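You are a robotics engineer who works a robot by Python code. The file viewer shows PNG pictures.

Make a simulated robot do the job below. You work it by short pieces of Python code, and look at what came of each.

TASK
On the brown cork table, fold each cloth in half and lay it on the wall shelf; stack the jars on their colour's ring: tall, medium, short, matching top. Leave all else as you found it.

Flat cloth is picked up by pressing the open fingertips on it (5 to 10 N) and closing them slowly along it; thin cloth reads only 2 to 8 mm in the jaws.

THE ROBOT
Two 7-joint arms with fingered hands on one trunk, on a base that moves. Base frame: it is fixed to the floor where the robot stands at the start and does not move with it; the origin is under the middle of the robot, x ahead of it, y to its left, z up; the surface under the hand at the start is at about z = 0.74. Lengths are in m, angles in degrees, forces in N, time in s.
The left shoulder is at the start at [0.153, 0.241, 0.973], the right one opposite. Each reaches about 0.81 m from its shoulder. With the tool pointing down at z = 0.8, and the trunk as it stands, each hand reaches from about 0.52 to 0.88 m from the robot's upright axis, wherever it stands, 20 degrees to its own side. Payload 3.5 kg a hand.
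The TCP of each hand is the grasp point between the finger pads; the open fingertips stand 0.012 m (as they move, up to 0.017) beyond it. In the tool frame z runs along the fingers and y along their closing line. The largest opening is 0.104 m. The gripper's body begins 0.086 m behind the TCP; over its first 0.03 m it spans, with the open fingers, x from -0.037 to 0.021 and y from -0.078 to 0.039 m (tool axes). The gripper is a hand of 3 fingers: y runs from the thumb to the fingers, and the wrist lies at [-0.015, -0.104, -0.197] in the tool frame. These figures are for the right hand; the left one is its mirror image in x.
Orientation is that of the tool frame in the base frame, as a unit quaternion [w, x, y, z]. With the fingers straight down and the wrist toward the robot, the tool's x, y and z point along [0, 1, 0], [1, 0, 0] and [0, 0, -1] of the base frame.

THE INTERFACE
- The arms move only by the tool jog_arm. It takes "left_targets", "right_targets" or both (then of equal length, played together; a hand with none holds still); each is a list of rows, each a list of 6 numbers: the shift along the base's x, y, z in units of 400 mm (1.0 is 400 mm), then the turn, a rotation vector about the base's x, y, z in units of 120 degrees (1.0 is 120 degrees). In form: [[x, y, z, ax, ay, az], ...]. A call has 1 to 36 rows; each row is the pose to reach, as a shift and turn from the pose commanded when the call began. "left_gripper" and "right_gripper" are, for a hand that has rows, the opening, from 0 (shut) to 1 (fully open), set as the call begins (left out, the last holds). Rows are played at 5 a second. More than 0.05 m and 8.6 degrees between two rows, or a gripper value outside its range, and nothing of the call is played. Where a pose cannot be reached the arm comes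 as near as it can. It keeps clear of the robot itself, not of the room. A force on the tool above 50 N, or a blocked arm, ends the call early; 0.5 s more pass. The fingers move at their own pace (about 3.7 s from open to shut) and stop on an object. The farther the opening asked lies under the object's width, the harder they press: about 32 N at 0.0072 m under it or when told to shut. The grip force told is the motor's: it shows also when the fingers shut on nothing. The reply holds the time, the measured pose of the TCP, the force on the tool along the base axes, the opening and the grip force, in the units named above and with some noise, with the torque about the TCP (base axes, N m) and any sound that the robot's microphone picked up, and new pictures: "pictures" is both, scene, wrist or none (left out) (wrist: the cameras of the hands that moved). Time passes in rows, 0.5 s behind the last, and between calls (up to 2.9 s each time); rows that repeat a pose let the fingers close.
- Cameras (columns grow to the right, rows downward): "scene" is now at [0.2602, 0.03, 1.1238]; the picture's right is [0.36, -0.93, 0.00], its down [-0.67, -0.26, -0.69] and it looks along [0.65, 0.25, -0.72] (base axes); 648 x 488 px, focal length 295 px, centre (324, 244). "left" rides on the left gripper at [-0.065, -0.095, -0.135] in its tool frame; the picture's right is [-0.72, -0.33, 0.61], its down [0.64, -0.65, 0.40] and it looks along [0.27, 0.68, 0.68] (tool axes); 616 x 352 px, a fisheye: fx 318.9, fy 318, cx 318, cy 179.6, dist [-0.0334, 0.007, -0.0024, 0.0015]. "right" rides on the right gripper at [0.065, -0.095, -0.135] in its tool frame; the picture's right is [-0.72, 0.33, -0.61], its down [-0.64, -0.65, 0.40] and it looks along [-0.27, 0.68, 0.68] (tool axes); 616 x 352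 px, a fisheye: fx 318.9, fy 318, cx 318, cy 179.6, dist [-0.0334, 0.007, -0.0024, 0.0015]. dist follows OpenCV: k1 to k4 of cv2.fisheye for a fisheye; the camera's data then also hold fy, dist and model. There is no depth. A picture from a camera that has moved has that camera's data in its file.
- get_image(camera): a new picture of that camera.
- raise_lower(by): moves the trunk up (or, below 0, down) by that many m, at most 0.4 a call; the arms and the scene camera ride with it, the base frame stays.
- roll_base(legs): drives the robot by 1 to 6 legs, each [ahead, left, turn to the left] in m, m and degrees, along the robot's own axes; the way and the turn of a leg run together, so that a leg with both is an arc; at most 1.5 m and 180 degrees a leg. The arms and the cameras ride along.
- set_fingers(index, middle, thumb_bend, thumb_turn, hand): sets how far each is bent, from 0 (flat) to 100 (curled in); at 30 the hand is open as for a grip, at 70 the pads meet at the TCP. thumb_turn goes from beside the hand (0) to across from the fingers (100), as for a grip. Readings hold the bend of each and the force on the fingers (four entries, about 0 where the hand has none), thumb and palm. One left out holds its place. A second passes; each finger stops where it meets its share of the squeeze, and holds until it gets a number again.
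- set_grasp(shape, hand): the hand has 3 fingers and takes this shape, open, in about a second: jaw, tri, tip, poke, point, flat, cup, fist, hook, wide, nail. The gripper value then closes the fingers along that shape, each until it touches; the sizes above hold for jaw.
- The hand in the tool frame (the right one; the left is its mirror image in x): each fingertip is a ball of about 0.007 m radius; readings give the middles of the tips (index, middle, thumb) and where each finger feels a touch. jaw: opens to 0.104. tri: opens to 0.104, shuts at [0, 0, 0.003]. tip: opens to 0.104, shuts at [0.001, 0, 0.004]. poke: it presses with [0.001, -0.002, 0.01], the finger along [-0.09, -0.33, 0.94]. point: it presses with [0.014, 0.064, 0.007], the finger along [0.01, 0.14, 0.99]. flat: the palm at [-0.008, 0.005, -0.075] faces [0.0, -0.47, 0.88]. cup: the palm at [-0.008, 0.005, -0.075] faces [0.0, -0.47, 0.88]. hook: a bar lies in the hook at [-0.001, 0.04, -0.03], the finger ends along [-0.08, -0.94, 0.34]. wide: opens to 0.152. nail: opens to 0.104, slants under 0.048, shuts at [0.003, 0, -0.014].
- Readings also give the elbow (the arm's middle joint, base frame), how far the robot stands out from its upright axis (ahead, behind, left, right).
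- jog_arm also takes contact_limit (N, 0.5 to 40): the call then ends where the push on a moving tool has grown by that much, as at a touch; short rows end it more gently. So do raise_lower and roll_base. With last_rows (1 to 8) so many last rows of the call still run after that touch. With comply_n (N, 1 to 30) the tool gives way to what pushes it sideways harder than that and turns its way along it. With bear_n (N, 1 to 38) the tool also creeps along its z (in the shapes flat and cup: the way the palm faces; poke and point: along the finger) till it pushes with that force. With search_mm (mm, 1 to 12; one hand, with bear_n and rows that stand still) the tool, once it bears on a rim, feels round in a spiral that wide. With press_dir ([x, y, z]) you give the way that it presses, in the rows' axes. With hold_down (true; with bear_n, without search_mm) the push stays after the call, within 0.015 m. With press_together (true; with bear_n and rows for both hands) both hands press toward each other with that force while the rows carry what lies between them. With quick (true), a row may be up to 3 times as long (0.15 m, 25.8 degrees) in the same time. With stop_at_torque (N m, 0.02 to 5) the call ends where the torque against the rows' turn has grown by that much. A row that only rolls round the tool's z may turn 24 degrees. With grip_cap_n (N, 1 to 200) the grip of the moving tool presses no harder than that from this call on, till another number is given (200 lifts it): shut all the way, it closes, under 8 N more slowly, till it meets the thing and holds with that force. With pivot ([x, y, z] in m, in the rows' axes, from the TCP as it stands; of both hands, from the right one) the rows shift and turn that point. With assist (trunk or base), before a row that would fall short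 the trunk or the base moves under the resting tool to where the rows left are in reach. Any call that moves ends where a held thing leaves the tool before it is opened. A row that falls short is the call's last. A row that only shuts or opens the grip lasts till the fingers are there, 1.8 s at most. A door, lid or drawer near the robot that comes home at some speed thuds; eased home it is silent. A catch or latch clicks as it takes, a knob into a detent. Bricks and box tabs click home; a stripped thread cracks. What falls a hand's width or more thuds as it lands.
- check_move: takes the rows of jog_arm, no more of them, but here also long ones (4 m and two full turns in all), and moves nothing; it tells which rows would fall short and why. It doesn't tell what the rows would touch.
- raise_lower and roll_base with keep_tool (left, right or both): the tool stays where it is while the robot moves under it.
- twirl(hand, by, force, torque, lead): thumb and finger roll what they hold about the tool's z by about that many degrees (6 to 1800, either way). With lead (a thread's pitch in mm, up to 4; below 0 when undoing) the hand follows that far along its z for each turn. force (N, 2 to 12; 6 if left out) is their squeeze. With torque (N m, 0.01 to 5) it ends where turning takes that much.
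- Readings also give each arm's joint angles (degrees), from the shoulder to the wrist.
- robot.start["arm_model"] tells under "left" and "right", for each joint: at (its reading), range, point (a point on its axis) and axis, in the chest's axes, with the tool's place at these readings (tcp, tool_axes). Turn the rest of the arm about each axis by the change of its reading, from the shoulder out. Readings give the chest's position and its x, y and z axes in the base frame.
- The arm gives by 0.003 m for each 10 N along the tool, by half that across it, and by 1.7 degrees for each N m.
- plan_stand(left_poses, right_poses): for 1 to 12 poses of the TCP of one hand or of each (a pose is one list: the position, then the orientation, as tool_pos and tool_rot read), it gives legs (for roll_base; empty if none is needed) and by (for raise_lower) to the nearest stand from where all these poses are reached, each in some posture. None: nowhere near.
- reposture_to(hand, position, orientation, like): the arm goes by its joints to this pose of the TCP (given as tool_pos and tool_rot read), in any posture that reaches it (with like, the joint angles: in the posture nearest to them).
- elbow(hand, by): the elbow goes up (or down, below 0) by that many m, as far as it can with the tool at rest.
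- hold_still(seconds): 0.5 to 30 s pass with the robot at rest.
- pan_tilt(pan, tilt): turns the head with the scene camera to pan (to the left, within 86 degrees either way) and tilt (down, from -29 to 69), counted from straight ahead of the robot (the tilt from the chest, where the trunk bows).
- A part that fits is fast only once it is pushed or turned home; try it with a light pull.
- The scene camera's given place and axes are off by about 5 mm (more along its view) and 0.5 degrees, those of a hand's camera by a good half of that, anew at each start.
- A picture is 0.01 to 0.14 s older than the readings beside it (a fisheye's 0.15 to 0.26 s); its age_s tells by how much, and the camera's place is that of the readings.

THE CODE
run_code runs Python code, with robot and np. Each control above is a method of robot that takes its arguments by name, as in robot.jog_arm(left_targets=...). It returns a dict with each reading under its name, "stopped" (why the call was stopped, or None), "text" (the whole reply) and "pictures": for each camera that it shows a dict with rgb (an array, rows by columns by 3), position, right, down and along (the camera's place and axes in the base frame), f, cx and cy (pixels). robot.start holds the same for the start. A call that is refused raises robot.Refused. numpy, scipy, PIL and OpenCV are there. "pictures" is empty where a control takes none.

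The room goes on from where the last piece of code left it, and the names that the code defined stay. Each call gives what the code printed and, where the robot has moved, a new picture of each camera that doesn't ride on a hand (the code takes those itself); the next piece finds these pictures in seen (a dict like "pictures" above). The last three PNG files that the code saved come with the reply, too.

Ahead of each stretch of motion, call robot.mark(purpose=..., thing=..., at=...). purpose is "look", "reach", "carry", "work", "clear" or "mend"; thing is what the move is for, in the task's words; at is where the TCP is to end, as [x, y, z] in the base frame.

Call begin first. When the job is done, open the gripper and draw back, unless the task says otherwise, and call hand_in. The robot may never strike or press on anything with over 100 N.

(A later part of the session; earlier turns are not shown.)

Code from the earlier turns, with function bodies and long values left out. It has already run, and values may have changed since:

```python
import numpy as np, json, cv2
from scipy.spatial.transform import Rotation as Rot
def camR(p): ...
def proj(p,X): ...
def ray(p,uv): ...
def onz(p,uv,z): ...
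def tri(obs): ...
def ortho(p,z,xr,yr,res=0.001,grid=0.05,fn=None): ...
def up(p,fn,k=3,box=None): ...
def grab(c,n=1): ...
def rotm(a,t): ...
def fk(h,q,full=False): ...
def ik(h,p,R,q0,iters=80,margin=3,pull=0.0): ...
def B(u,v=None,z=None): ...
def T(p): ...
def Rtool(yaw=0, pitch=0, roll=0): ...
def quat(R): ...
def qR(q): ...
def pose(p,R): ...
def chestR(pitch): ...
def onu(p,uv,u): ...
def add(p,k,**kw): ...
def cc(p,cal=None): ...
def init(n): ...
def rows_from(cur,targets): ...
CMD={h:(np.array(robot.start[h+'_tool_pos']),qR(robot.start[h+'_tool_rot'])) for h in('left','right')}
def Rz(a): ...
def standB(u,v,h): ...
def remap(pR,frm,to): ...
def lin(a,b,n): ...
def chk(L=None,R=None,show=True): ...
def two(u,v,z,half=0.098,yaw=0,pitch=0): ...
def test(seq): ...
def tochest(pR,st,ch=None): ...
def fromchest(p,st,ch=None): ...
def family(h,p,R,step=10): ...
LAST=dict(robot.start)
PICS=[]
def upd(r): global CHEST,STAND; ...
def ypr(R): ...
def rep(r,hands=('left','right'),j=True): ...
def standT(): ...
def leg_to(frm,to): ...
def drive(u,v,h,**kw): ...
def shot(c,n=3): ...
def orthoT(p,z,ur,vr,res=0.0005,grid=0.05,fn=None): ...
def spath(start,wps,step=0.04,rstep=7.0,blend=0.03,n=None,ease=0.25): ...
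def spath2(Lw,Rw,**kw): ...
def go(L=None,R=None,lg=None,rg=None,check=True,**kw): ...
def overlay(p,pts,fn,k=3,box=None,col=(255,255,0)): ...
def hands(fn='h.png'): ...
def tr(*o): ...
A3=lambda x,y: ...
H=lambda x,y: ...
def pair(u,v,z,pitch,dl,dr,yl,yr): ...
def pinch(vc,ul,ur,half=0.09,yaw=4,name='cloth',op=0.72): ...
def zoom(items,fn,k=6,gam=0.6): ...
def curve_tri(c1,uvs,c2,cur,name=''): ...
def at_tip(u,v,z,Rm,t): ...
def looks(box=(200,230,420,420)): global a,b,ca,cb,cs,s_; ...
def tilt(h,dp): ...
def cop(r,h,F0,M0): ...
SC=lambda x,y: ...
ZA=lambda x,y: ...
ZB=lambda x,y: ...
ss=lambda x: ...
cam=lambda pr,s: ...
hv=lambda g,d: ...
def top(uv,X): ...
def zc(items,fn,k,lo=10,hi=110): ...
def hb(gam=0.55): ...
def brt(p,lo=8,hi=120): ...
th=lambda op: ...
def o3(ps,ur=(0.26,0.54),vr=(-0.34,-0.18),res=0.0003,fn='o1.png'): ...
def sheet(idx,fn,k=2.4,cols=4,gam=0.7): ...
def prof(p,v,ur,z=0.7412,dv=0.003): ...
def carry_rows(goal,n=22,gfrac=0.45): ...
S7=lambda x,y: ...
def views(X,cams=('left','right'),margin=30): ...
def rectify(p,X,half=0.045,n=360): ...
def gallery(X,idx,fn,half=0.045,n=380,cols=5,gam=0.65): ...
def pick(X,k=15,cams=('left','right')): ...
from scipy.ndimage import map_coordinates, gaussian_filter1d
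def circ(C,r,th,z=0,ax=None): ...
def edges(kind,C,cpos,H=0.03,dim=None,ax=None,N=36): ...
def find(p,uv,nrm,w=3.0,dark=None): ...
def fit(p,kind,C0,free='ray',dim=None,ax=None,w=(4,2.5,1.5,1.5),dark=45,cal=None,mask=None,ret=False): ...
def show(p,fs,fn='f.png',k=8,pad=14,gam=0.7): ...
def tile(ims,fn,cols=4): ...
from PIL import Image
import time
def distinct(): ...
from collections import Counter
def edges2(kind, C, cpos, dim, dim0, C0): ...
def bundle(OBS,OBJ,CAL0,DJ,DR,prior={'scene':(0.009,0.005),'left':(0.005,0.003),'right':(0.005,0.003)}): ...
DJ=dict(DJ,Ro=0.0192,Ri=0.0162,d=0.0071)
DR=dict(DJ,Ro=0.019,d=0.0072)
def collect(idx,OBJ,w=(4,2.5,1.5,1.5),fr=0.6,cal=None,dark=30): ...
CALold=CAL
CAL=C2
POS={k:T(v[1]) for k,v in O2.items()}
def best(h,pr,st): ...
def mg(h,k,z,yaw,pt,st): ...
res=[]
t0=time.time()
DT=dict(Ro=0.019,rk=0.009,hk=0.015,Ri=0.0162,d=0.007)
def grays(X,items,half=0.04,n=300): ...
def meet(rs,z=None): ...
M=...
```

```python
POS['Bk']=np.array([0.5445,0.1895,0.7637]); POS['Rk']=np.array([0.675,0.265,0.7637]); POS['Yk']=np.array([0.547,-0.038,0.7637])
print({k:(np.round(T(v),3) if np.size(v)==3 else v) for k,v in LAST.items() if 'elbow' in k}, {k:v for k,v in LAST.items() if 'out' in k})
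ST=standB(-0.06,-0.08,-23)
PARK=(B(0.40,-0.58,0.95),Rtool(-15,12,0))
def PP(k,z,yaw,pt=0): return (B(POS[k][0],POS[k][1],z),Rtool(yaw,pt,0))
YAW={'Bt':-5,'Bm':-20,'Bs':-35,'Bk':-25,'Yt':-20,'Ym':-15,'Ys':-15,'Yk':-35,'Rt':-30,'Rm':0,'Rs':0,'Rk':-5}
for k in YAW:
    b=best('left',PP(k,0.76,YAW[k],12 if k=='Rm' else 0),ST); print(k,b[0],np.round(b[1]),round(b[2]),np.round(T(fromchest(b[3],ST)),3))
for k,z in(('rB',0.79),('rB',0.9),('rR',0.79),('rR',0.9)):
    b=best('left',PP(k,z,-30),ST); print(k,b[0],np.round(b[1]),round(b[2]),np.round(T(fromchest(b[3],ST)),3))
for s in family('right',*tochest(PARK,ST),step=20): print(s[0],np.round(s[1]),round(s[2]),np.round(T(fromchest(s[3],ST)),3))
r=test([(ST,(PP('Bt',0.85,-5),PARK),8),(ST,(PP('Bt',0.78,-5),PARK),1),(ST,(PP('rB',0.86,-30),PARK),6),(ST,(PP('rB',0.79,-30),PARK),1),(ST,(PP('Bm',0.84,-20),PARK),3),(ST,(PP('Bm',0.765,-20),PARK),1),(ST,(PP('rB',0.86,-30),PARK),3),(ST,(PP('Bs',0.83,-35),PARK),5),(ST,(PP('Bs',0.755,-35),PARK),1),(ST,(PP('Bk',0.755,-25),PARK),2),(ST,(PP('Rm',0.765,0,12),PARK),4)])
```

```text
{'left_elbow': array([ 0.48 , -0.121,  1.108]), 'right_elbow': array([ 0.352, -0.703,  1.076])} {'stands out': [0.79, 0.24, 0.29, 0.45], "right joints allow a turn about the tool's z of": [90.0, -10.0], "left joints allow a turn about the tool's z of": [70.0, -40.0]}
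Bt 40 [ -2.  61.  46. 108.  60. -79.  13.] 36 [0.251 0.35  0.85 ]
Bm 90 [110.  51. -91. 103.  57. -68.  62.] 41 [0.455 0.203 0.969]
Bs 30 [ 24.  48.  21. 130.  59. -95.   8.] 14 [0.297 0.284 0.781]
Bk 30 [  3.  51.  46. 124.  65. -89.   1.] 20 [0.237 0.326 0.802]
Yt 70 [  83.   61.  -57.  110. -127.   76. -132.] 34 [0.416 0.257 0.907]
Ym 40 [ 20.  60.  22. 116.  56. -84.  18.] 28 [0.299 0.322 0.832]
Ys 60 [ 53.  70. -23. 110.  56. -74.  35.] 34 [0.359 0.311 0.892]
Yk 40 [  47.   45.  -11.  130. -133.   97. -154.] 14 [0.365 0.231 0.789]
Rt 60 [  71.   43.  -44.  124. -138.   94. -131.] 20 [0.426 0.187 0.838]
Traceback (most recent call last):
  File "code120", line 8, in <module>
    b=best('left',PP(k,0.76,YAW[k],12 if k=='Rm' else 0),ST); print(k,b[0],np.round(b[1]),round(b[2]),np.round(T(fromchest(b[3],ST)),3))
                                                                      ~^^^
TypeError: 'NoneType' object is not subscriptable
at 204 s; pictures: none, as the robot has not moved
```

```python
def best(h,pr,st,zmin=0.89,sgn=-1):
    s=[x for x in family(h,*tochest(pr,st),step=10) if fromchest(x[3],st)[2]>zmin and x[1][5]*sgn>0]
    return max(s,key=lambda x:x[2]) if s else None
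def mg(k,z,yaw,pt,st):
    b=best('left',PP(k,z,yaw,pt),st); return b[2] if b else -9
res=[]
for u in(-0.14,-0.11,-0.08,-0.05,-0.02,0.01,0.03):
  for v in(-0.245,-0.2,-0.15,-0.1,-0.05):
    for hd in(-25,-17,-10,-3):
        st=standB(u,v,hd)
        a=[mg('rB',0.80,-30,0,st),mg('Bs',0.757,-25,0,st),mg('Yk',0.757,-25,0,st),mg('Bt',0.78,0,0,st),mg('Bm',0.765,-20,0,st),mg('Rt',0.78,-25,0,st),mg('rR',0.80,-30,0,st),mg('Rm',0.765,0,12,st),mg('Rk',0.757,0,0,st)]
        res.append(((u,v,hd),np.round(a)))
print('all'); [print(r) for r in sorted(res,key=lambda r:-r[1].min())[:5]]
print('blue, yellow,Rt'); [print(r) for r in sorted(res,key=lambda r:-r[1][:7].min())[:10]]
print('red'); [print(r) for r in sorted(res,key=lambda r:-r[1][6:].min())[:8]];
```

```text
all
((-0.05, -0.1, -25), array([31.,  9.,  8., 35., 35., 14., 36., 17., 47.]))
((-0.05, -0.05, -25), array([20.,  7., 10., 28., 39., 19., 45., 41., 44.]))
((-0.02, -0.1, -17), array([16.,  6.,  8., 29., 36., 16., 41., 40., 45.]))
((0.01, -0.15, -10), array([15.,  6.,  6., 31., 32., 12., 35., 35., 47.]))
((-0.02, -0.05, -17), array([ 3.,  5., 12., 23., 42., 23., 37., 51., 39.]))
blue, yellow,Rt
((-0.14, -0.245, -17), array([41., 46., 36., 53., 58., 34., 50., -9., -9.]))
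((-0.14, -0.2, -17), array([31., 41., 35., 60., 55., 35., 49., -9., 30.]))
((-0.11, -0.245, -10), array([29., 41., 34., 60., 54., 33., 51., -9., 22.]))
((-0.14, -0.245, -25), array([49., 42., 32., 51., 56., 28., 41., -9., -9.]))
((-0.14, -0.2, -25), array([48., 38., 30., 51., 55., 28., 44., -9., 33.]))
((-0.14, -0.15, -25), array([38., 33., 28., 50., 54., 30., 48., -9., 52.]))
((-0.11, -0.245, -17), array([43., 38., 29., 58., 53., 27., 42., -9., 30.]))
((-0.11, -0.2, -17), array([34., 33., 27., 58., 53., 28., 46., -9., 49.]))
((-0.14, -0.245, -10), array([26., 49., 42., 50., 56., 41., 51., -9., -9.]))
((-0.08, -0.245, -10), array([31., 34., 26., 60., 52., 26., 43., -9., 45.]))
red
((-0.05, -0.05, -25), array([20.,  7., 10., 28., 39., 19., 45., 41., 44.]))
((-0.02, -0.1, -17), array([16.,  6.,  8., 29., 36., 16., 41., 40., 45.]))
((-0.02, -0.05, -25), array([21.,  0.,  4., 21., 32., 14., 39., 57., 37.]))
((-0.02, -0.05, -17), array([ 3.,  5., 12., 23., 42., 23., 37., 51., 39.]))
((0.01, -0.15, -10), array([15.,  6.,  6., 31., 32., 12., 35., 35., 47.]))
((0.01, -0.1, -17), array([17., -9.,  2., 23., 29., 10., 35., 56., 38.]))
((0.01, -0.1, -10), array([ 3.,  4.,  8., 24., 37., 18., 35., 49., 40.]))
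((0.03, -0.1, -10), array([ 4., -9.,  4., 20., 33., 14., 34., 59., 36.]))
at 204 s; pictures: none, as the robot has not moved
```

```python
p=shot('left'); print(LAST['left_fingertips'],LAST['left_gripper_width'])
def tipview(p,tips,fn,cals,k=6,half=70):
    pr=p['tool']; c0=cc(p); uv0=proj(c0,pr[0]); x0,y0=(uv0-half).astype(int); x0=max(x0,0); y0=max(y0,0)
    im=(255*np.clip(p['rgb'][y0:y0+2*half,x0:x0+2*half]/255.,0,1)**0.6).astype(np.uint8); im=cv2.resize(im,None,fx=k,fy=k,interpolation=cv2.INTER_CUBIC)
    for cal,col in zip(cals,[(0,255,0),(255,0,255)]):
        c=cc(p,cal)
        for t in tips:
            d=t-c['position']; d/=np.linalg.norm(d); e1=np.cross(d,[0,0,1.]); e1/=np.linalg.norm(e1); e2=np.cross(d,e1); th=np.linspace(0,2*np.pi,40)
            for q in proj(c,t+0.007*(np.cos(th)[:,None]*e1+np.sin(th)[:,None]*e2)): cv2.circle(im,tuple(((q-[x0,y0]+0.5)*k).astype(int)),1,col,-1)
    Image.fromarray(im).save(fn)
tips=[CMD['left'][0]+CMD['left'][1]@np.array(t) for t in LAST['left_fingertips']]
tipview(p,tips,'f.png',[CAL,CALold],k=8,half=60)
SA=standB(-0.10,-0.24,-12); SB=standB(-0.02,-0.09,-15)
PARK=(B(0.42,-0.67,1.0),Rtool(-8,14,0))
for s in family('right',*tochest(PARK,SA),step=20): print(s[0],np.round(s[1]),round(s[2]),np.round(T(fromchest(s[3],SA)),3))
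r=test([(SA,(PP('Bt',0.85,-5),PARK),8),(SA,(PP('Bt',0.77,-5),PARK),1),(SA,(PP('rB',0.86,-30),PARK),6),(SA,(PP('rB',0.78,-30),PARK),1),(SA,(PP('Bm',0.84,-20),PARK),3),(SA,(PP('Bm',0.765,-20),PARK),1),(SA,(PP('rB',0.90,-30),PARK),3),(SA,(PP('Bs',0.83,-25),PARK),5),(SA,(PP('Bs',0.755,-25),PARK),1),(SA,(PP('Bk',0.755,-15),PARK),2),(SA,(PP('Rt',0.765,-25),PARK),4)])
```

```text
[[-0.006, 0.0202, 0.0039], [0.0106, 0.0191, 0.0039], [0.0006, -0.0211, 0.0025]] 0.0252
20 [  90.   43.  -12.  113. -127.  113. -154.] 2 [ 0.176 -0.745  0.915]
20 [  90.   43.  -12.  113.   53. -113.   26.] 2 [ 0.176 -0.745  0.915]
40 [  99.   58.  -31.  113. -115.   99. -145.] 16 [ 0.123 -0.781  0.959]
40 [ 99.  58. -31. 113.  65. -99.  35.] 16 [ 0.123 -0.781  0.959]
60 [ -54.  112.  113.  113. -105.   82. -139.] 12 [ 0.073 -0.796  1.018]
60 [-54. 112. 113. 113.  75. -82.  41.] 12 [ 0.073 -0.796  1.018]
60 [ 126.   68.  -67.  113. -105.   82. -139.] 31 [ 0.073 -0.796  1.018]
60 [126.  68. -67. 113.  75. -82.  41.] 31 [ 0.073 -0.796  1.018]
80 [ -11.  113.   60.  113.  -95.   65. -136.] 31 [ 0.032 -0.785  1.084]
80 [-11. 113.  60. 113.  85. -65.  44.] 31 [ 0.032 -0.785  1.084]
80 [ 169.   67. -120.  113.  -95.   65. -136.] 1 [ 0.032 -0.785  1.084]
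80 [ 169.   67. -120.  113.   85.  -65.   44.] 1 [ 0.032 -0.785  1.084]
100 [  13.  124.   28.  113.  -85.   48. -136.] 23 [ 0.005 -0.751  1.15 ]
100 [ 13. 124.  28. 113.  95. -48.  44.] 23 [ 0.005 -0.751  1.15 ]
120 [  20.  140.   10.  113.  -71.   31. -142.] 7 [-0.004 -0.699  1.207]
120 [ 20. 140.  10. 113. 109. -31.  38.] 7 [-0.004 -0.699  1.207]
every row is in reach
at 204 s; pictures: scene, f.png
```

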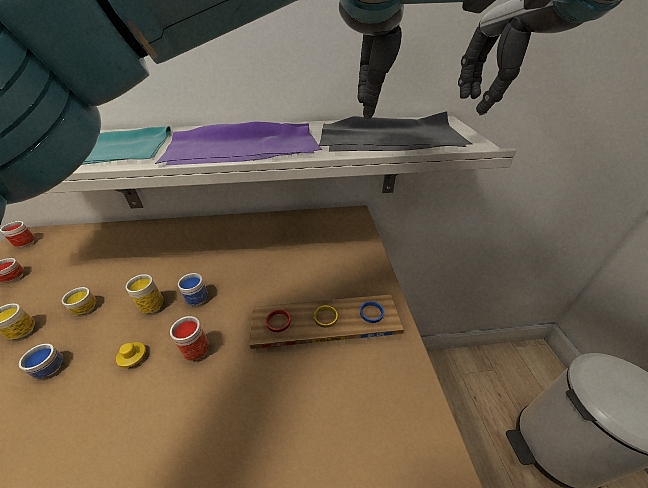

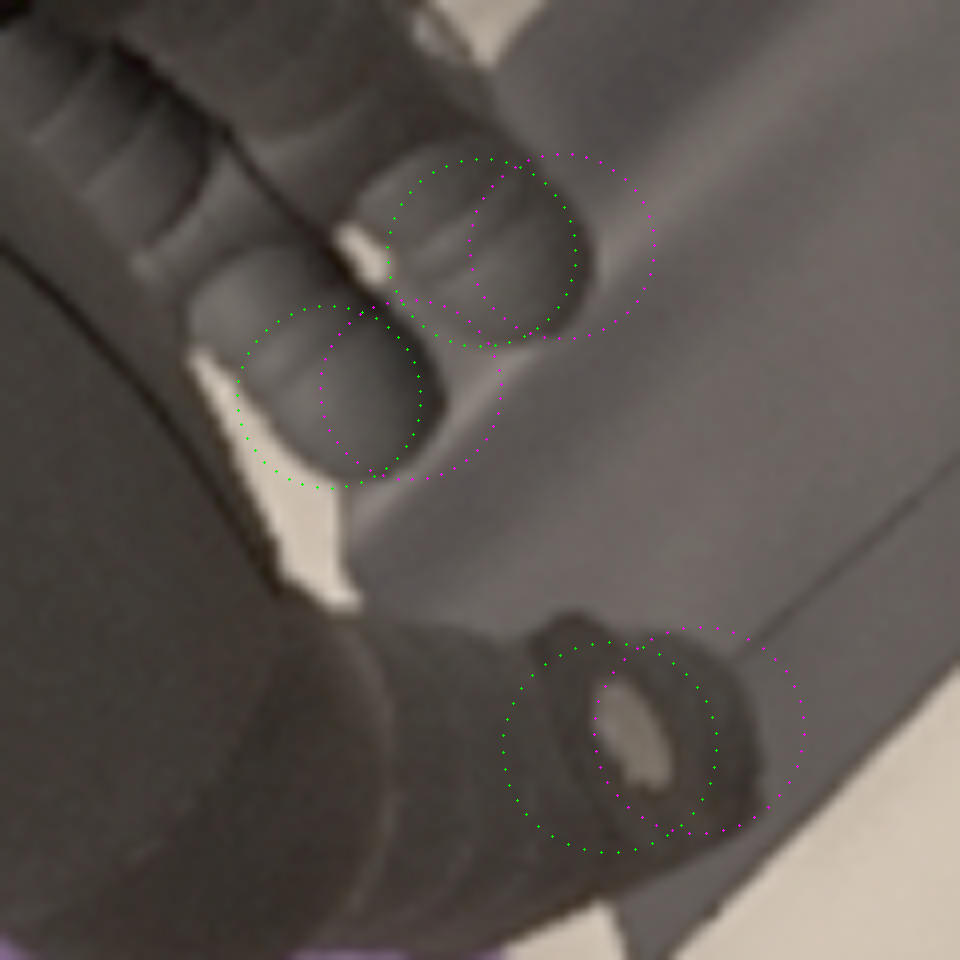

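```python
robot.mark(purpose="reach",thing="tall blue jar",at=[float(x) for x in B(POS['Bt'][0],POS['Bt'][1],0.772)])
r=drive(-0.10,-0.24,-12); rep(r)
ps=shot('scene'); pl=shot('left'); pr_=shot('right')
n0=len(PICS)-3
ob=collect(range(n0,n0+3),{k:('ring' if k[0]=='r' else 'jar',B(*v)) for k,v in POS.items() if k[1]!='k'},w=(3,2,1.2,1.2))
for i,k,f,D in ob:
    g=fit(PICS[i],'ring' if k[0]=='r' else 'jar',np.r_[f['C'][:2],POS[k][2]],free='xy',dim=DR if k[0]=='r' else DJ,w=(3,2,1.2,1.2),dark=30)
    print(PICS[i]['cam'],k,round(D,2),round(f['frac'],2),np.round(1000*(T(g['C'])-POS[k]),1))
Image.fromarray(np.hstack([pl['rgb'],pr_['rgb']])).save('h.png')
```

```text
stand [ -0.0961  -0.2367 -11.7   ] t 206.0 None
t 206.0 stopped: None
  left T [ 0.594  -0.4072  1.0352] ypr [-14.2  13.6   3.4] F [1.2, 0.1, 0.6] M [0.05, 0.22, 0.0] w 0.0252 gf 0.1 ff [0.0, 0.1, 0.1, 0.0, 0.0, 0.0]
     tips [[-0.006, 0.0202, 0.0039], [0.0106, 0.0191, 0.0039], [0.0006, -0.0211, 0.0025]] q [137.5, -0.1, -83.7, 59.1, 65.2, -82.8, 55.5]
  right T [ 0.5877 -0.5625  1.0349] ypr [ 2.5 14.2 -0.8] F [0.0, -0.7, -0.5] M [0.12, -0.06, 0.01] w 0.0248 gf 0.1 ff [0.0, 0.0, 0.0, 0.1, 0.0, 0.0]
     tips [[0.0056, 0.0208, 0.004], [-0.011, 0.0195, 0.0045], [-0.0001, -0.0215, 0.0032]] q [133.1, 33.6, -80.1, 74.7, -103.2, 70.5, -150.7]
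scene Rt 0.54 0.93 [ 0.8 -0.2  0. ]
scene Yt 0.64 0.98 [ 0.2 -0.3  0. ]
scene Bm 0.63 0.93 [ 0.6 -0.1  0. ]
scene Bs 0.64 0.89 [1.  0.2 0. ]
scene rR 0.56 0.58 [-0.4 -0.2  0. ]
scene rY 0.56 0.65 [-2.3 -2.3  0. ]
scene rB 0.57 0.48 [-1.7  0.4  0. ]
left rB 0.4 0.57 [ 0.1 -0.   0. ]
right rB 0.41 0.72 [ 0.2 -0.5  0. ]
at 206 s; pictures: scene, h.png
```

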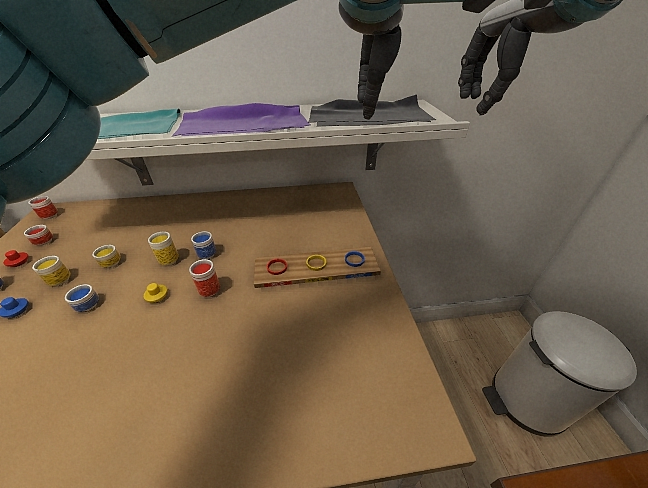

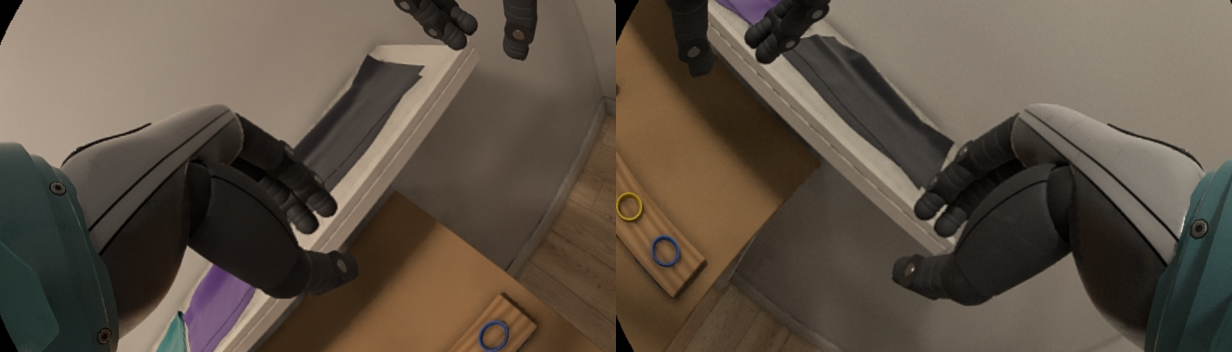

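```python
GC=np.array([0.0025,0.0,0.003])
def gp(X,z,yaw,pt=0):
    R=Rtool(yaw,pt,0); return (B(X[0],X[1],z)-R@GC,R)
G=gp(POS['Bt'],0.768,-5)
PARK=(B(0.48,-0.65,1.0),Rtool(-4,14,0))
Lw=[(B(0.585,0.17,0.89),Rtool(-7,2,0)),hv(G,0.085),hv(G,0.056)]
L=spath(CMD['left'],Lw,step=0.045,blend=0.06); n=len(L); R_=spath(CMD['right'],[PARK],n=10); R_=R_+[R_[-1]]*(n-10); print(n)
r=go(L,R_,lg=0.56,grip_cap_n=8); rep(r); print(np.round(T(r['left_elbow']),3),np.round(T(r['right_elbow']),3))
pl=shot('left')
f=fit(pl,'jar',B(*POS['Bt']),free='xy',dim=DJ,w=(5,3,1.5,1.2),dark=60); print(np.round(1000*(T(f['C'])-POS['Bt']),1),f['frac'],f['rms'],f['sd'])
show(pl,[f],'f.png',k=8,pad=30)
Image.fromarray(pl['rgb']).resize((1232,704),Image.LANCZOS).save('h.png')
```

```text
22
t 210.7 stopped: None
  left T [0.6046 0.2635 0.827 ] ypr [-5.  -0.1  0.1] F [0.0, -0.1, 0.2] M [0.06, 0.02, 0.01] w 0.0563 gf 0.0 ff [0.0, 0.0, 0.0, 0.0, 0.1, 0.0]
     tips [[-0.0064, 0.0364, 0.004], [0.0109, 0.0363, 0.0038], [-0.0001, -0.0362, 0.0027]] q [117.9, 82.4, -86.8, 66.9, 93.0, -62.3, -9.8]
  right T [ 0.4791 -0.6502  1.0005] ypr [-4.  14.2  0.1] F [-0.4, -0.1, -0.4] M [0.04, -0.09, -0.05] w 0.0248 gf 0.2 ff [0.0, 0.0, 0.0, 0.1, 0.1, 0.0]
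     tips [[0.0056, 0.0208, 0.004], [-0.011, 0.0195, 0.0045], [-0.0001, -0.0215, 0.0032]] q [131.7, 59.8, -78.5, 103.0, -103.9, 74.1, -142.5]
  > left joints allow a turn about the tool's z of : [30.0, -120.0]
  > right joints allow a turn about the tool's z of : [140.0, -20.0]
[0.23  0.241 0.983] [ 0.113 -0.78   1.04 ]
[-2.7 -3.7  0. ] 0.2826086956521739 0.2843274503935739 [0.0001 0.0001]
at 211 s; pictures: scene, f.png, h.png
```

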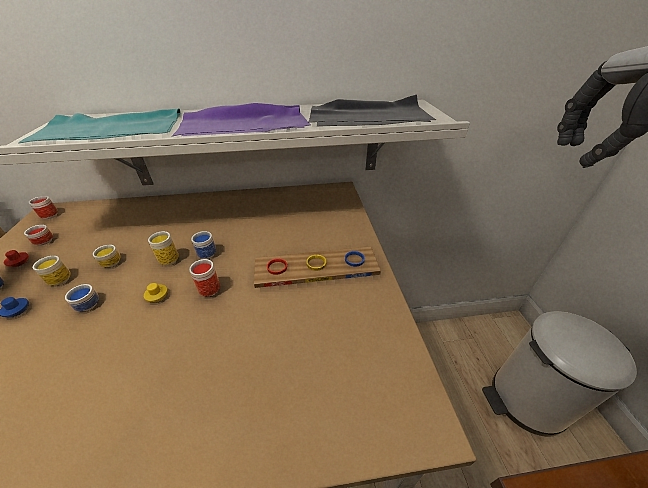

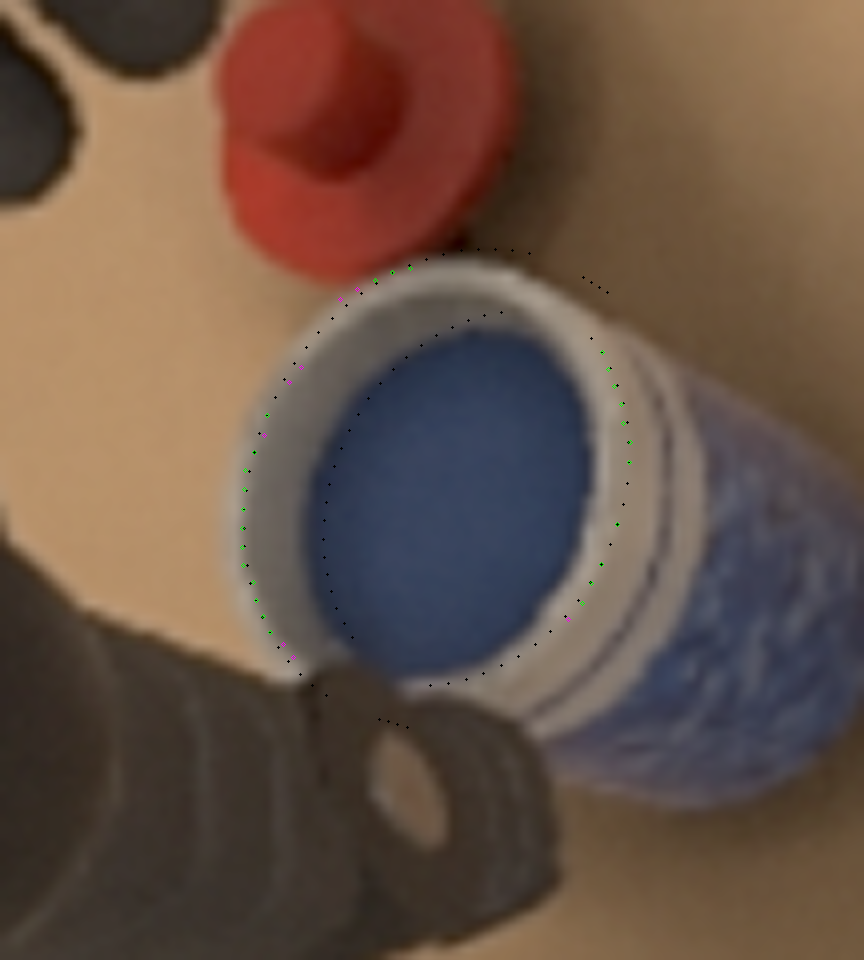

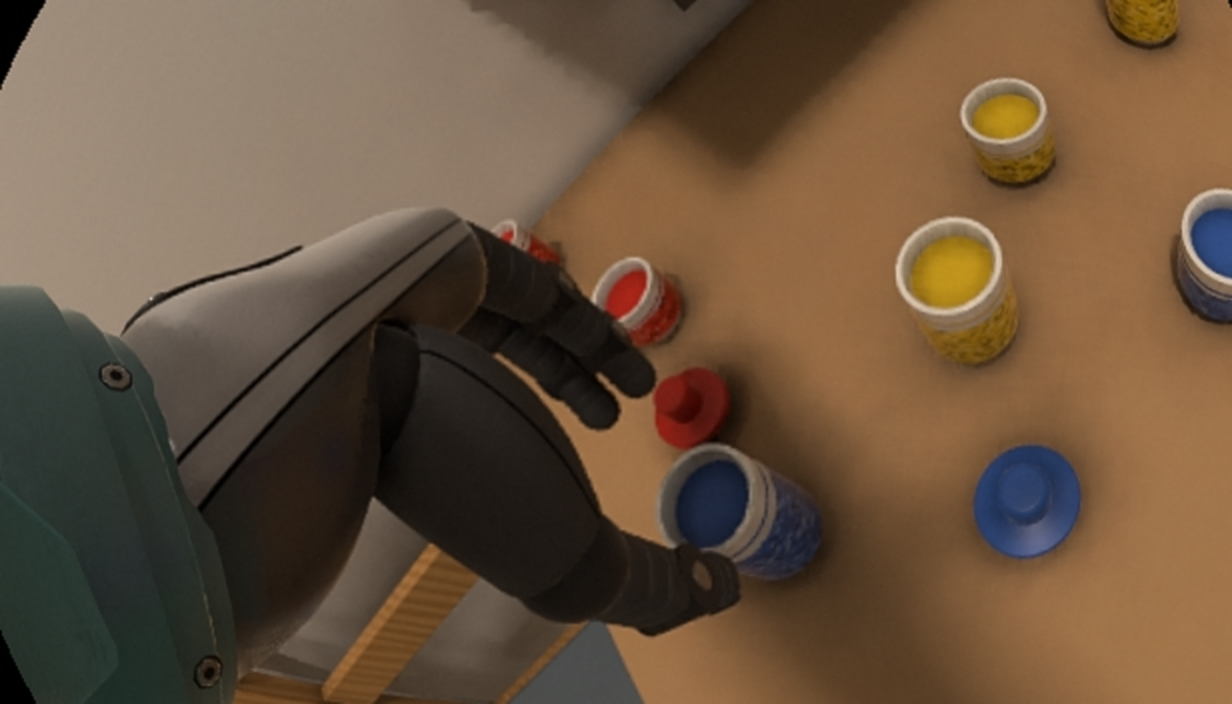

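```python
def model(kind,C,cpos,ax=None,H=None,N=40,dim=None):
    """edge points, outward points (toward the side that is NOT the white rim / the part), labels"""
    D=dim or (DJ if kind=='jar' else DR if kind=='ring' else DT)
    v=cpos-C; v=v if ax is None else v@ax
    a0=np.arctan2(v[1],v[0]); el=np.arctan2(v[2],np.hypot(v[0],v[1])); P=[];Tg=[];O=[];lab=[]
    def arc(r,z,c,half,n,l,sg):
        th=a0+c+np.linspace(-half,half,n); P.append(circ(C,r,th,z,ax)); Tg.append(circ(C,r,th+0.01,z,ax)); O.append(circ(C,r+sg*0.0005,th,z,ax)); lab.extend([l]*n)
    def sides(r,z0,z1,n,l):
        da=np.arccos(r/np.hypot(v[0],v[1])); zs=np.linspace(z0,z1,n)
        for s in(1,-1):
            th=np.full(n,a0+s*da); P.append(circ(C,r,th,zs,ax)); Tg.append(circ(C,r,th,zs+0.0002,ax)); O.append(circ(C,r+0.0005,th,zs,ax)); lab.extend([l]*n)
    if kind in('jar','ring'):
        arc(D['Ro'],0,np.pi,np.radians(92),N,'far',1)
        q=D['d']/np.tan(el)/(2*D['Ri'])
        if q<0.85:
            h=np.arccos(q)*0.88; arc(D['Ri'],0,0,h,N*3//4,'lip',-1); arc(D['Ri'],-D['d'],np.pi,h,N*3//4,'floor',-1)
        if kind=='jar': sides(D['Ro'],-0.0015,-0.0055,4,'side')
        else: arc(D['Ro'],-D['d'],0,np.radians(80),N,'foot',1)
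    else:
        arc(D['Ro'],-D['hk'],np.pi,np.radians(95),N,'disc',1)
        arc(D['Rb'],-D['hb'],0,np.radians(70),N*3//4,'under',1)
    return np.vstack(P),np.vstack(Tg),np.vstack(O),np.array(lab)
def chroma(x):
    x=x+4.0; s=x.sum(-1,keepdims=True); return (x/s)[...,[0,2]]
COL={'R':np.array([0.68,0.14]),'Y':np.array([0.52,0.07]),'B':np.array([0.21,0.49])}
def find2(p,uv,n,w,kind,col):
    s=np.arange(-w-3,w+3.01,0.25); xy=(uv[:,None,:]+s[None,:,None]*n[:,None,:]).astype(np.float32)
    img=p.setdefault('lin',p['rgb'].astype(np.float32)); pr=cv2.remap(img,xy[...,0],xy[...,1],cv2.INTER_CUBIC).clip(0,255)
    ch=chroma(gaussian_filter1d(pr,1.0,axis=1))
    ref=WHITE[p['cam']] if kind=='jar' else COL[col]
    ft=np.linalg.norm(ch-ref,axis=2); ft=np.minimum(ft,0.10 if kind=='jar' else 0.2)
    g=gaussian_filter1d(ft,2.5,axis=1,order=1)*4; mm=g*np.exp(-0.5*(s/(1.3*w))**2); mm[:,abs(s)>w]=-1
    k=mm.argmax(1); i=np.arange(len(uv)); off=np.zeros(len(uv)); ok=g[i,k]>0.012
    for j in i:
        kk=k[j]
        for it in range(2):
            a=pr[j,max(kk-7,0):max(kk-4,1)].mean(0); b=pr[j,min(kk+5,len(s)-1):kk+8].mean(0); d=b-a
            t=(pr[j]-a)@d/max(d@d,1e-6)-0.5; c=np.where((t[:-1]<=0)&(t[1:]>0))[0]; c=c[abs(c-kk)<=6]
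            if not len(c): ok[j]=False; break
            kk=c[abs(c-kk).argmin()]; off[j]=s[kk]+0.25*(-t[kk])/(t[kk+1]-t[kk])
        if ok[j]:
            ca,cb=np.linalg.norm(chroma(a)-ref),np.linalg.norm(chroma(b)-ref)
            if kind=='jar': ok[j]=(ca<0.06) and cb>ca+0.02 and a.max()>48 and np.linalg.norm(d)>10
            else: ok[j]=(ca<0.14) and cb>ca+0.04 and np.linalg.norm(d)>8 and not(b.max()<50 and np.linalg.norm(chroma(b)-WHITE[p['cam']])<0.04)
    h,w_=img.shape[:2]; ok&=(uv[:,0]>5)&(uv[:,0]<w_-5)&(uv[:,1]>5)&(uv[:,1]<h-5)
    return off,ok
def fit2(p,kind,C0,free='xy',col=None,ax=None,w=(5,3,1.5,1.5),dim=None,mask=None,cal=None):
    c=cc(p,cal); C=np.array(C0,float); ax=np.eye(3) if ax is None else ax.copy()
    Bs=np.eye(3)[:2] if free[:3] in('xy','xyt') else np.eye(3); tl=free.endswith('t')
    for ww in w:
        P,Tg,O,lab=model(kind,C,c['position'],ax,dim=dim); uv=proj(c,P); t=proj(c,Tg)-uv; t/=np.linalg.norm(t,axis=1)[:,None]; n=np.stack([-t[:,1],t[:,0]],1); n*=np.sign(((proj(c,O)-uv)*n).sum(1))[:,None]
        off,ok=find2(p,uv,n,ww,kind,col)
        if mask is not None: ok&=mask(P,uv,lab)
        if ok.sum()<12: return None
        dP=[np.broadcast_to(b_,P.shape) for b_ in Bs]+([np.cross(e_,P-C) for e_ in np.eye(3)[:2]] if tl else [])
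        J=np.stack([((proj(c,P+1e-4*d_)-uv)*n).sum(1)/1e-4 for d_ in dP],1); x=np.zeros(J.shape[1]); reg=np.diag([1e3]*len(Bs)+[10.]*(2*tl))
        for it in range(10):
            e=off-J@x; wt=ok/(1+(e/(0.25*ww if it>2 else ww))**2); x=np.linalg.solve((J*wt[:,None]).T@J+reg,(J*wt[:,None]).T@off)
        C=C+x[:len(Bs)]@Bs
        if tl: ax=Rot.from_rotvec(np.r_[x[-2:],0]).as_matrix()@ax
    e=off-J@x; inl=ok&(abs(e)<0.6)
    return {'C':C,'ax':ax,'uv':proj(c,C),'n':int(inl.sum()),'frac':inl.sum()/len(ok),'rms':float(np.sqrt((e[inl]**2).mean())) if inl.any() else 9,'pts':uv+off[:,None]*n,'model':uv+(J@x)[:,None]*n,'ok':ok,'inl':inl,'lab':lab,'e':e,'nrm':n,'sd':np.sqrt(np.diag(np.linalg.inv(J[inl].T@J[inl]+reg)))*0.3}
def say(name,f,ref=None):
    if f is None: print(name,'no fit'); return
    print(name,np.round(T(f['C']),4),'' if ref is None else np.round(1000*(T(f['C'])-ref),1),'frac %.2f rms %.2f'%(f['frac'],f['rms']),'tilt',np.round(np.degrees(T(f['ax'][:,2])[:2]),1),{l:round(float(f['e'][f['inl']&(f['lab']==l)].mean()),2) for l in sorted(set(f['lab'][f['inl']]))})
c=cc(pl); th=np.linspace(0,6.28,24)
def samp(p,P): 
    uv=proj(cc(p),P).astype(np.float32); return cv2.remap(p['rgb'].astype(np.float32),uv[None,:,0],uv[None,:,1],cv2.INTER_LINEAR)[0]
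for k in('Bt','Ym','Ys','Rs'):
    for rr,z,nm in((0.0177,0,'rim'),(0.006,-0.007,'in'),(0.04,-0.03,'out')):
        x=np.median(samp(pl,circ(B(*POS[k]),rr,th,z,None)),0); print(k,nm,np.round(x),np.round(chroma(x),3))
for k in('Bk','Rk'):
    x=np.median(samp(pl,circ(B(*POS[k]),0.014,th,-0.015,None)),0); print(k,np.round(x),np.round(chroma(x),3))
```

```text
Bt rim [108.  91.  72.] [0.396 0.269]
Bt in [29. 38. 61.] [0.238 0.461]
Bt out [86. 56. 34.] [0.477 0.204]
Ym rim [197. 170. 132.] [0.393 0.267]
Ym in [189. 145.  27.] [0.516 0.084]
Ym out [144. 103.  65.] [0.456 0.213]
Ys rim [184. 158. 127.] [0.391 0.272]
Ys in [181. 138.  25.] [0.518 0.083]
Ys out [141. 101.  65.] [0.454 0.215]
Rs rim [145.  86.  63.] [0.487 0.219]
Rs in [162.  36.  23.] [0.713 0.116]
Rs out [131.  77.  49.] [0.503 0.196]
Bk [ 45.  62. 100.] [0.223 0.476]
Rk [112.  29.  20.] [0.674 0.138]
at 211 s; pictures: none, as the robot has not moved
```

```python
WHITE={'left':np.array([0.388,0.275]),'right':np.array([0.375,0.285]),'scene':np.array([0.35,0.31])}
DT=dict(Ro=0.019,hk=0.016,Rb=0.017,hb=0.020,rk=0.009)
fs=[]
for k in('Bt','Ym','Ys','Rs'):
    f=fit2(pl,'jar',B(*POS[k])); say(k,f,POS[k]); fs.append(f)
    say('  xyz',fit2(pl,'jar',f['C'],'xyz',w=(2,1.5,1.5)),POS[k]); say('  xyt',fit2(pl,'jar',f['C'],'xyt',w=(2,1.5,1.5)),POS[k])
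for k in('Bk','Rk'):
    f=fit2(pl,'top',B(*POS[k]),col=k[0]); say(k,f,POS[k]); fs.append(f)
tile([show(pl,[f],None,k=7,pad=10) for f in fs],'f.png',3)
```

```text
Bt [0.6036 0.2644 0.7967] [-1.8 -1.2  0. ] frac 0.69 rms 0.26 tilt [0. 0.] {np.str_('far'): -0.09, np.str_('floor'): 0.13, np.str_('lip'): 0.24, np.str_('side'): -0.25}
  xyz [0.6055 0.2651 0.794 ] [ 0.1 -0.5 -2.7] frac 0.83 rms 0.24 tilt [0. 0.] {np.str_('far'): 0.04, np.str_('floor'): 0.04, np.str_('lip'): -0.06, np.str_('side'): -0.17}
  xyt [0.6037 0.2644 0.7967] [-1.7 -1.2  0. ] frac 0.80 rms 0.28 tilt [0.6 1. ] {np.str_('far'): -0.1, np.str_('floor'): 0.0, np.str_('lip'): 0.03, np.str_('side'): -0.41}
Ym [0.6117 0.1554 0.7827] [-1.4  0.3  0. ] frac 0.88 rms 0.30 tilt [0. 0.] {np.str_('far'): -0.17, np.str_('floor'): -0.3, np.str_('lip'): -0.17, np.str_('side'): -0.57}
  xyz [0.6116 0.1555 0.7829] [-1.5  0.3  0.2] frac 0.86 rms 0.29 tilt [0. 0.] {np.str_('far'): -0.18, np.str_('floor'): -0.29, np.str_('lip'): -0.16, np.str_('side'): -0.56}
  xyt [0.6116 0.1554 0.7827] [-1.4  0.3  0. ] frac 0.89 rms 0.27 tilt [-0.7  0.4] {np.str_('far'): -0.27, np.str_('floor'): -0.17, np.str_('lip'): -0.03, np.str_('side'): -0.54}
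Ys [0.6497 0.0803 0.7687] [-1.1  0.5  0. ] frac 0.86 rms 0.24 tilt [0. 0.] {np.str_('far'): -0.06, np.str_('floor'): -0.27, np.str_('lip'): -0.17, np.str_('side'): -0.44}
  xyz [0.6492 0.0808 0.7693] [-1.5  1.   0.6] frac 0.84 rms 0.23 tilt [0. 0.] {np.str_('far'): -0.11, np.str_('floor'): -0.23, np.str_('lip'): -0.11, np.str_('side'): -0.46}
  xyt [0.6497 0.0804 0.7687] [-1.1  0.6  0. ] frac 0.88 rms 0.20 tilt [-0.8  0.4] {np.str_('far'): -0.17, np.str_('floor'): -0.12, np.str_('lip'): -0.01, np.str_('side'): -0.44}
Rs [0.7412 0.2535 0.7687] [-2.7 -0.9  0. ] frac 0.80 rms 0.13 tilt [0. 0.] {np.str_('far'): 0.03, np.str_('floor'): 0.01, np.str_('lip'): -0.05, np.str_('side'): -0.19}
  xyz [0.7408 0.2534 0.769 ] [-3.1 -0.9  0.3] frac 0.80 rms 0.13 tilt [0. 0.] {np.str_('far'): 0.01, np.str_('floor'): 0.01, np.str_('lip'): -0.04, np.str_('side'): -0.21}
  xyt [0.7412 0.2535 0.7687] [-2.7 -0.9  0. ] frac 0.80 rms 0.13 tilt [-0.2 -0. ] {np.str_('far'): 0.01, np.str_('floor'): 0.03, np.str_('lip'): -0.01, np.str_('side'): -0.18}
Bk [0.5459 0.1892 0.7637] [ 1.4 -0.3  0. ] frac 0.73 rms 0.27 tilt [0. 0.] {np.str_('disc'): -0.04, np.str_('under'): 0.1}
Rk [0.6753 0.2636 0.7637] [ 0.3 -1.4  0. ] frac 0.67 rms 0.31 tilt [0. 0.] {np.str_('disc'): 0.05, np.str_('under'): 0.17}
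at 211 s; pictures: f.png
```

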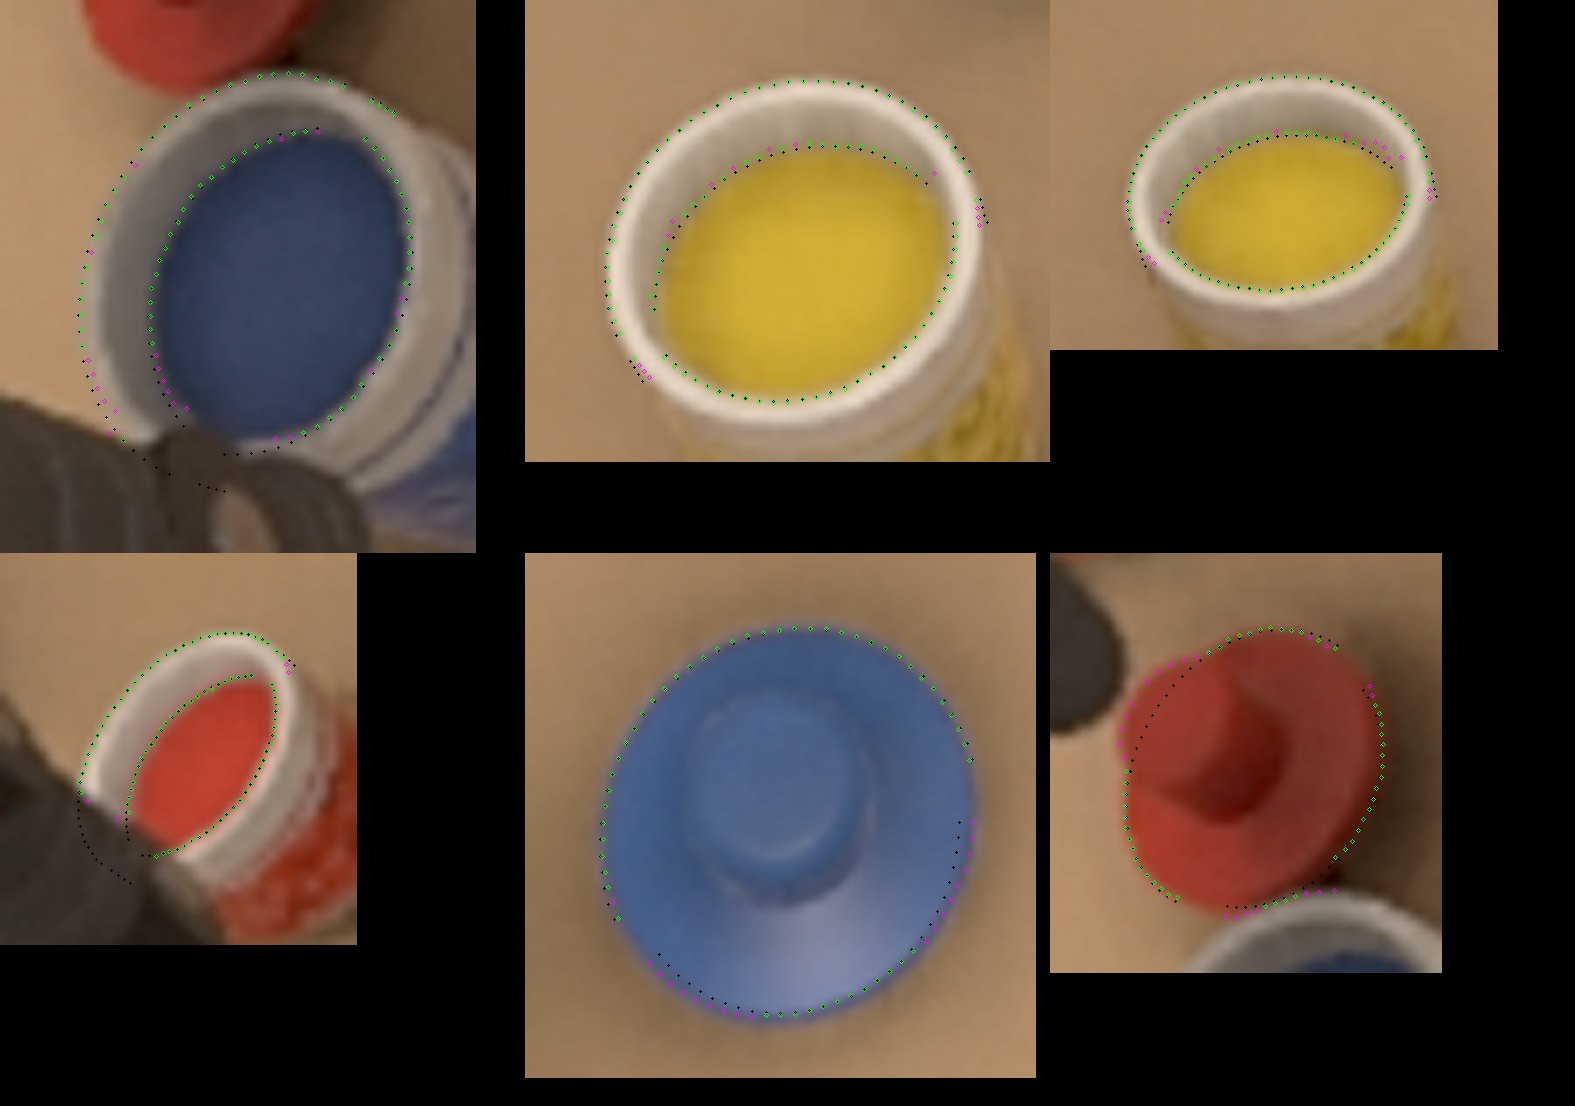

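```python
GONE={}   # part -> index of the first picture after it was touched
def collect2(idx,POS,cal=None,fr=0.55):
    obs=[]
    for i in idx:
        p=PICS[i]; c=cc(p,cal); h,w_=p['rgb'].shape[:2]
        for k,X in POS.items():
            if k[1]=='k' or i>=GONE.get(k,1e9): continue
            C=B(*X); uv=proj(c,C); D=np.linalg.norm(C-c['position'])
            if not(15<uv[0]<w_-15 and 15<uv[1]<h-15) or D>0.5 or (C-c['position'])@c['along']<0.3*D: continue
            kind='ring' if k[0]=='r' else 'jar'
            try: f=fit2(p,kind,C,col=k[1],w=(3,2,1.5),cal=cal)
            except Exception as e: f=None
            if f and f['frac']>fr and np.linalg.norm(f['C']-C)<0.008: obs.append((i,k,kind,f,D))
    return obs
def bundle2(OB,POS,CAL0,quiet=False):
    keys=[k for k in POS if k[1]!='k']; cams=['left','right']; pics=sorted(set(o[0] for o in OB))
    n1=2*len(keys); n2=n1+12; n3=n2+10
    # globals: z short, step, ring z, Ro, Ri, d, ring Ro, ring d, bias jar px, bias ring px
    x0=np.r_[np.concatenate([POS[k][:2] for k in keys]),CAL0['left'],CAL0['right'],0.7687,0.014,0.7565,DJ['Ro'],DJ['Ri'],DJ['d'],DR['Ro'],DR['d'],0,0,np.zeros(3*len(pics))]
    def zz(k,g): return g[2] if k[0]=='r' else g[0]+g[1]*'smt'.index(k[1])
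    data=[]
    for i,k,kind,f,D in OB:
        c=cc(PICS[i],CAL0); d0=DJ if kind=='jar' else DR; P,_,O,lab=model(kind,f['C'],c['position'])
        if len(P)!=len(f['pts']): continue
        m=f['ok']&(abs(f['e'])<1.0)&(lab!='side'); rel=P-f['C']; rr=np.hypot(rel[:,0],rel[:,1]); data.append((i,k,kind,f,m,rel[:,:2]/rr[:,None],np.isin(lab,['lip','floor']),rel[:,2]<-0.003))
    def res1(x,dd):
        i,k,kind,f,m,dr,inner,low=dd; j=keys.index(k); g=x[n2:n3]; cal={'left':x[n1:n1+6],'right':x[n1+6:n2]}
        Ro,d,bi=(g[3],g[5],g[8]) if kind=='jar' else (g[6],g[7],g[9])
        P=B(x[2*j],x[2*j+1],zz(k,g))+np.c_[dr*np.where(inner,g[4],Ro)[:,None],-d*low]
        c=cc(PICS[i],cal); a=pics.index(i); c['position']=c['position']+x[n3+3*a:n3+3*a+3]
        return (((f['pts']-proj(c,P))*f['nrm']).sum(1)-bi*100)[m]/0.8
    x=x0.copy(); I=np.eye(len(x))
    for it in range(4):
        Hs=np.zeros((len(x),len(x))); g=np.zeros(len(x)); allr=[]
        for dd in data:
            i,k=dd[:2]; j=keys.index(k); a=cams.index(PICS[i]['cam']); b=pics.index(i)
            ids=np.r_[2*j:2*j+2,n1+6*a:n1+6*a+6,n2:n3,n3+3*b:n3+3*b+3]
            r=res1(x,dd); J=np.stack([(res1(x+I[q]*1e-5,dd)-r)/1e-5 for q in ids],1)
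            wt=1/(1+(r*0.8/(2.0 if it==0 else 0.6))**2); Hs[np.ix_(ids,ids)]+=(J*wt[:,None]).T@J; g[ids]+=(J*wt[:,None]).T@r; allr.append(r*0.8)
        pw=np.zeros(len(x)); pm=np.zeros(len(x))
        for a in range(2): pw[n1+6*a:n1+6*a+3]=1/0.005**2; pw[n1+6*a+3:n1+6*a+6]=1/0.003**2
        pw[n3:]=1/0.0006**2; pw[:n1]=1/0.02**2; pm[:n1]=x0[:n1]; pw[n2:n3]=1/0.002**2; pm[n2:n3]=x0[n2:n3]
        Hs+=np.diag(pw); g+=pw*(x-pm); x=x-np.linalg.solve(Hs,g)
    sd=np.sqrt(np.diag(np.linalg.inv(Hs))); g=x[n2:n3]
    O={k:np.array([x[2*j],x[2*j+1],zz(k,g)]) for j,k in enumerate(keys)}; cal=dict(CAL0,left=x[n1:n1+6],right=x[n1+6:n2]); dp=dict(zip(pics,x[n3:].reshape(-1,3)))
    print('rms',round(np.sqrt(np.mean(np.concatenate(allr)**2)),3),'globals',np.round(g*1000,2),np.round(sd[n2:n3]*1000,2))
    if not quiet:
        for j,k in enumerate(keys): print(k,np.round(O[k],4),np.round(1000*(O[k]-POS[k]),1),np.round(sd[2*j:2*j+2]*1000,1))
    for a,c in enumerate(cams): print(c,np.round(cal[c],4),np.round(sd[n1+6*a:n1+6*a+6],4))
    print('last shifts',{i:np.round(1000*T(dp[i]),1) for i in pics[-4:]})
    return O,cal,g,dp
HID=[i for i in distinct() if PICS[i]['cam']!='scene']
OB=collect2(HID,POS); print(len(OB),Counter(o[1] for o in OB))
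O3,C3,g3,dp3=bundle2(OB,POS,CAL)
```

```text
99 Counter({'Rt': 23, 'Bm': 21, 'Yt': 18, 'Ym': 9, 'Ys': 8, 'Bt': 7, 'Bs': 6, 'Rs': 5, 'rR': 1, 'rY': 1})
rms 0.261 globals [771.36  13.93 756.09  19.25  16.39   6.61  18.69   7.17   0.43   1.82] [1.09 0.06 1.64 0.06 0.06 0.1  0.3  0.44 0.54 1.31]
Rt [ 0.5472 -0.1299  0.7992] [ 0.3 -1.4  2.5] [0.7 1.2]
Rm [0.8535 0.3008 0.7853] [0.  0.  2.6] [20. 20.]
Rs [0.7433 0.2531 0.7714] [-0.6 -1.2  2.7] [0.8 1.2]
Yt [ 0.6407 -0.0359  0.7992] [-0.4 -1.3  2.5] [0.7 1.2]
Ym [0.6125 0.1538 0.7853] [-0.5 -1.3  2.6] [0.7 1.2]
Ys [0.6505 0.0784 0.7714] [-0.2 -1.4  2.7] [0.7 1.2]
Bt [0.6047 0.264  0.7992] [-0.7 -1.6  2.5] [0.7 1.2]
Bm [ 0.6495 -0.1083  0.7853] [-0.1 -1.1  2.6] [0.8 1.2]
Bs [0.5432 0.0741 0.7714] [-0.2 -1.4  2.7] [0.7 1.1]
rR [ 0.5775 -0.2525  0.7561] [-0.  -1.9 -0.1] [0.8 1.3]
rY [ 0.5831 -0.3272  0.7561] [ 6.2 -1.6 -0.1] [3.6 1.4]
rB [ 0.5776 -0.4009  0.7561] [ 0.   0.  -0.1] [20. 20.]
left [-0.001  -0.0014 -0.0048  0.0024  0.0016 -0.0021] [0.0008 0.0008 0.0006 0.001  0.001  0.0009]
right [-0.0034 -0.0009 -0.0022 -0.0005  0.0034  0.0025] [0.0007 0.0007 0.0006 0.0011 0.001  0.0008]
last shifts {114: array([0. , 0.2, 0.1]), 120: array([0.7, 0.1, 0.4]), 149: array([-0.,  0., -0.]), 193: array([-0.8,  0.5,  1.8])}
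at 211 s; pictures: none, as the robot has not moved
```

```python
i_h=len(PICS)-1
G=gp((0.6053,0.2647),0.768,-5)
r=go(spath(CMD['left'],[G],n=5)); rep(r,('left',),j=False)
pl=shot('left')
f=fit2(pl,'jar',B(0.6053,0.2647,0.795)); say('Bt',f); f2=fit2(pl,'jar',f['C'],'xyz',w=(2,1.5,1.5)); say('xyz',f2)
def cray(p,f): c=cc(p); d=f['C']-c['position']; return c['position'],d/np.linalg.norm(d)
fh=fit2(PICS[i_h],'jar',B(0.6053,0.2647,0.795),'xyz'); print(meet([cray(PICS[i_h],fh),cray(pl,f2)]))
show(pl,[f2],'f.png',k=7,pad=40)
```

```text
t 212.0 stopped: None
  left T [0.605  0.2619 0.7708] ypr [-4.9 -0.1  0.1] F [0.2, -0.5, 0.3] M [0.07, 0.05, 0.05] w 0.0563 gf 0.0 ff [0.1, 0.0, 0.1, 0.0, 0.1, 0.0]
  > left joints allow a turn about the tool's z of : [40.0, -120.0]
Bt [0.604  0.2646 0.795 ]  frac 0.42 rms 0.22 tilt [0. 0.] {np.str_('far'): 0.14, np.str_('floor'): -0.09, np.str_('lip'): -0.04, np.str_('side'): 0.02}
xyz [0.6027 0.2641 0.7964]  frac 0.44 rms 0.24 tilt [0. 0.] {np.str_('far'): -0.0, np.str_('floor'): 0.0, np.str_('lip'): 0.01, np.str_('side'): 0.05}
(array([0.6057, 0.2655, 0.7934]), array([0.3, 0.3]))
at 212 s; pictures: scene, f.png
```

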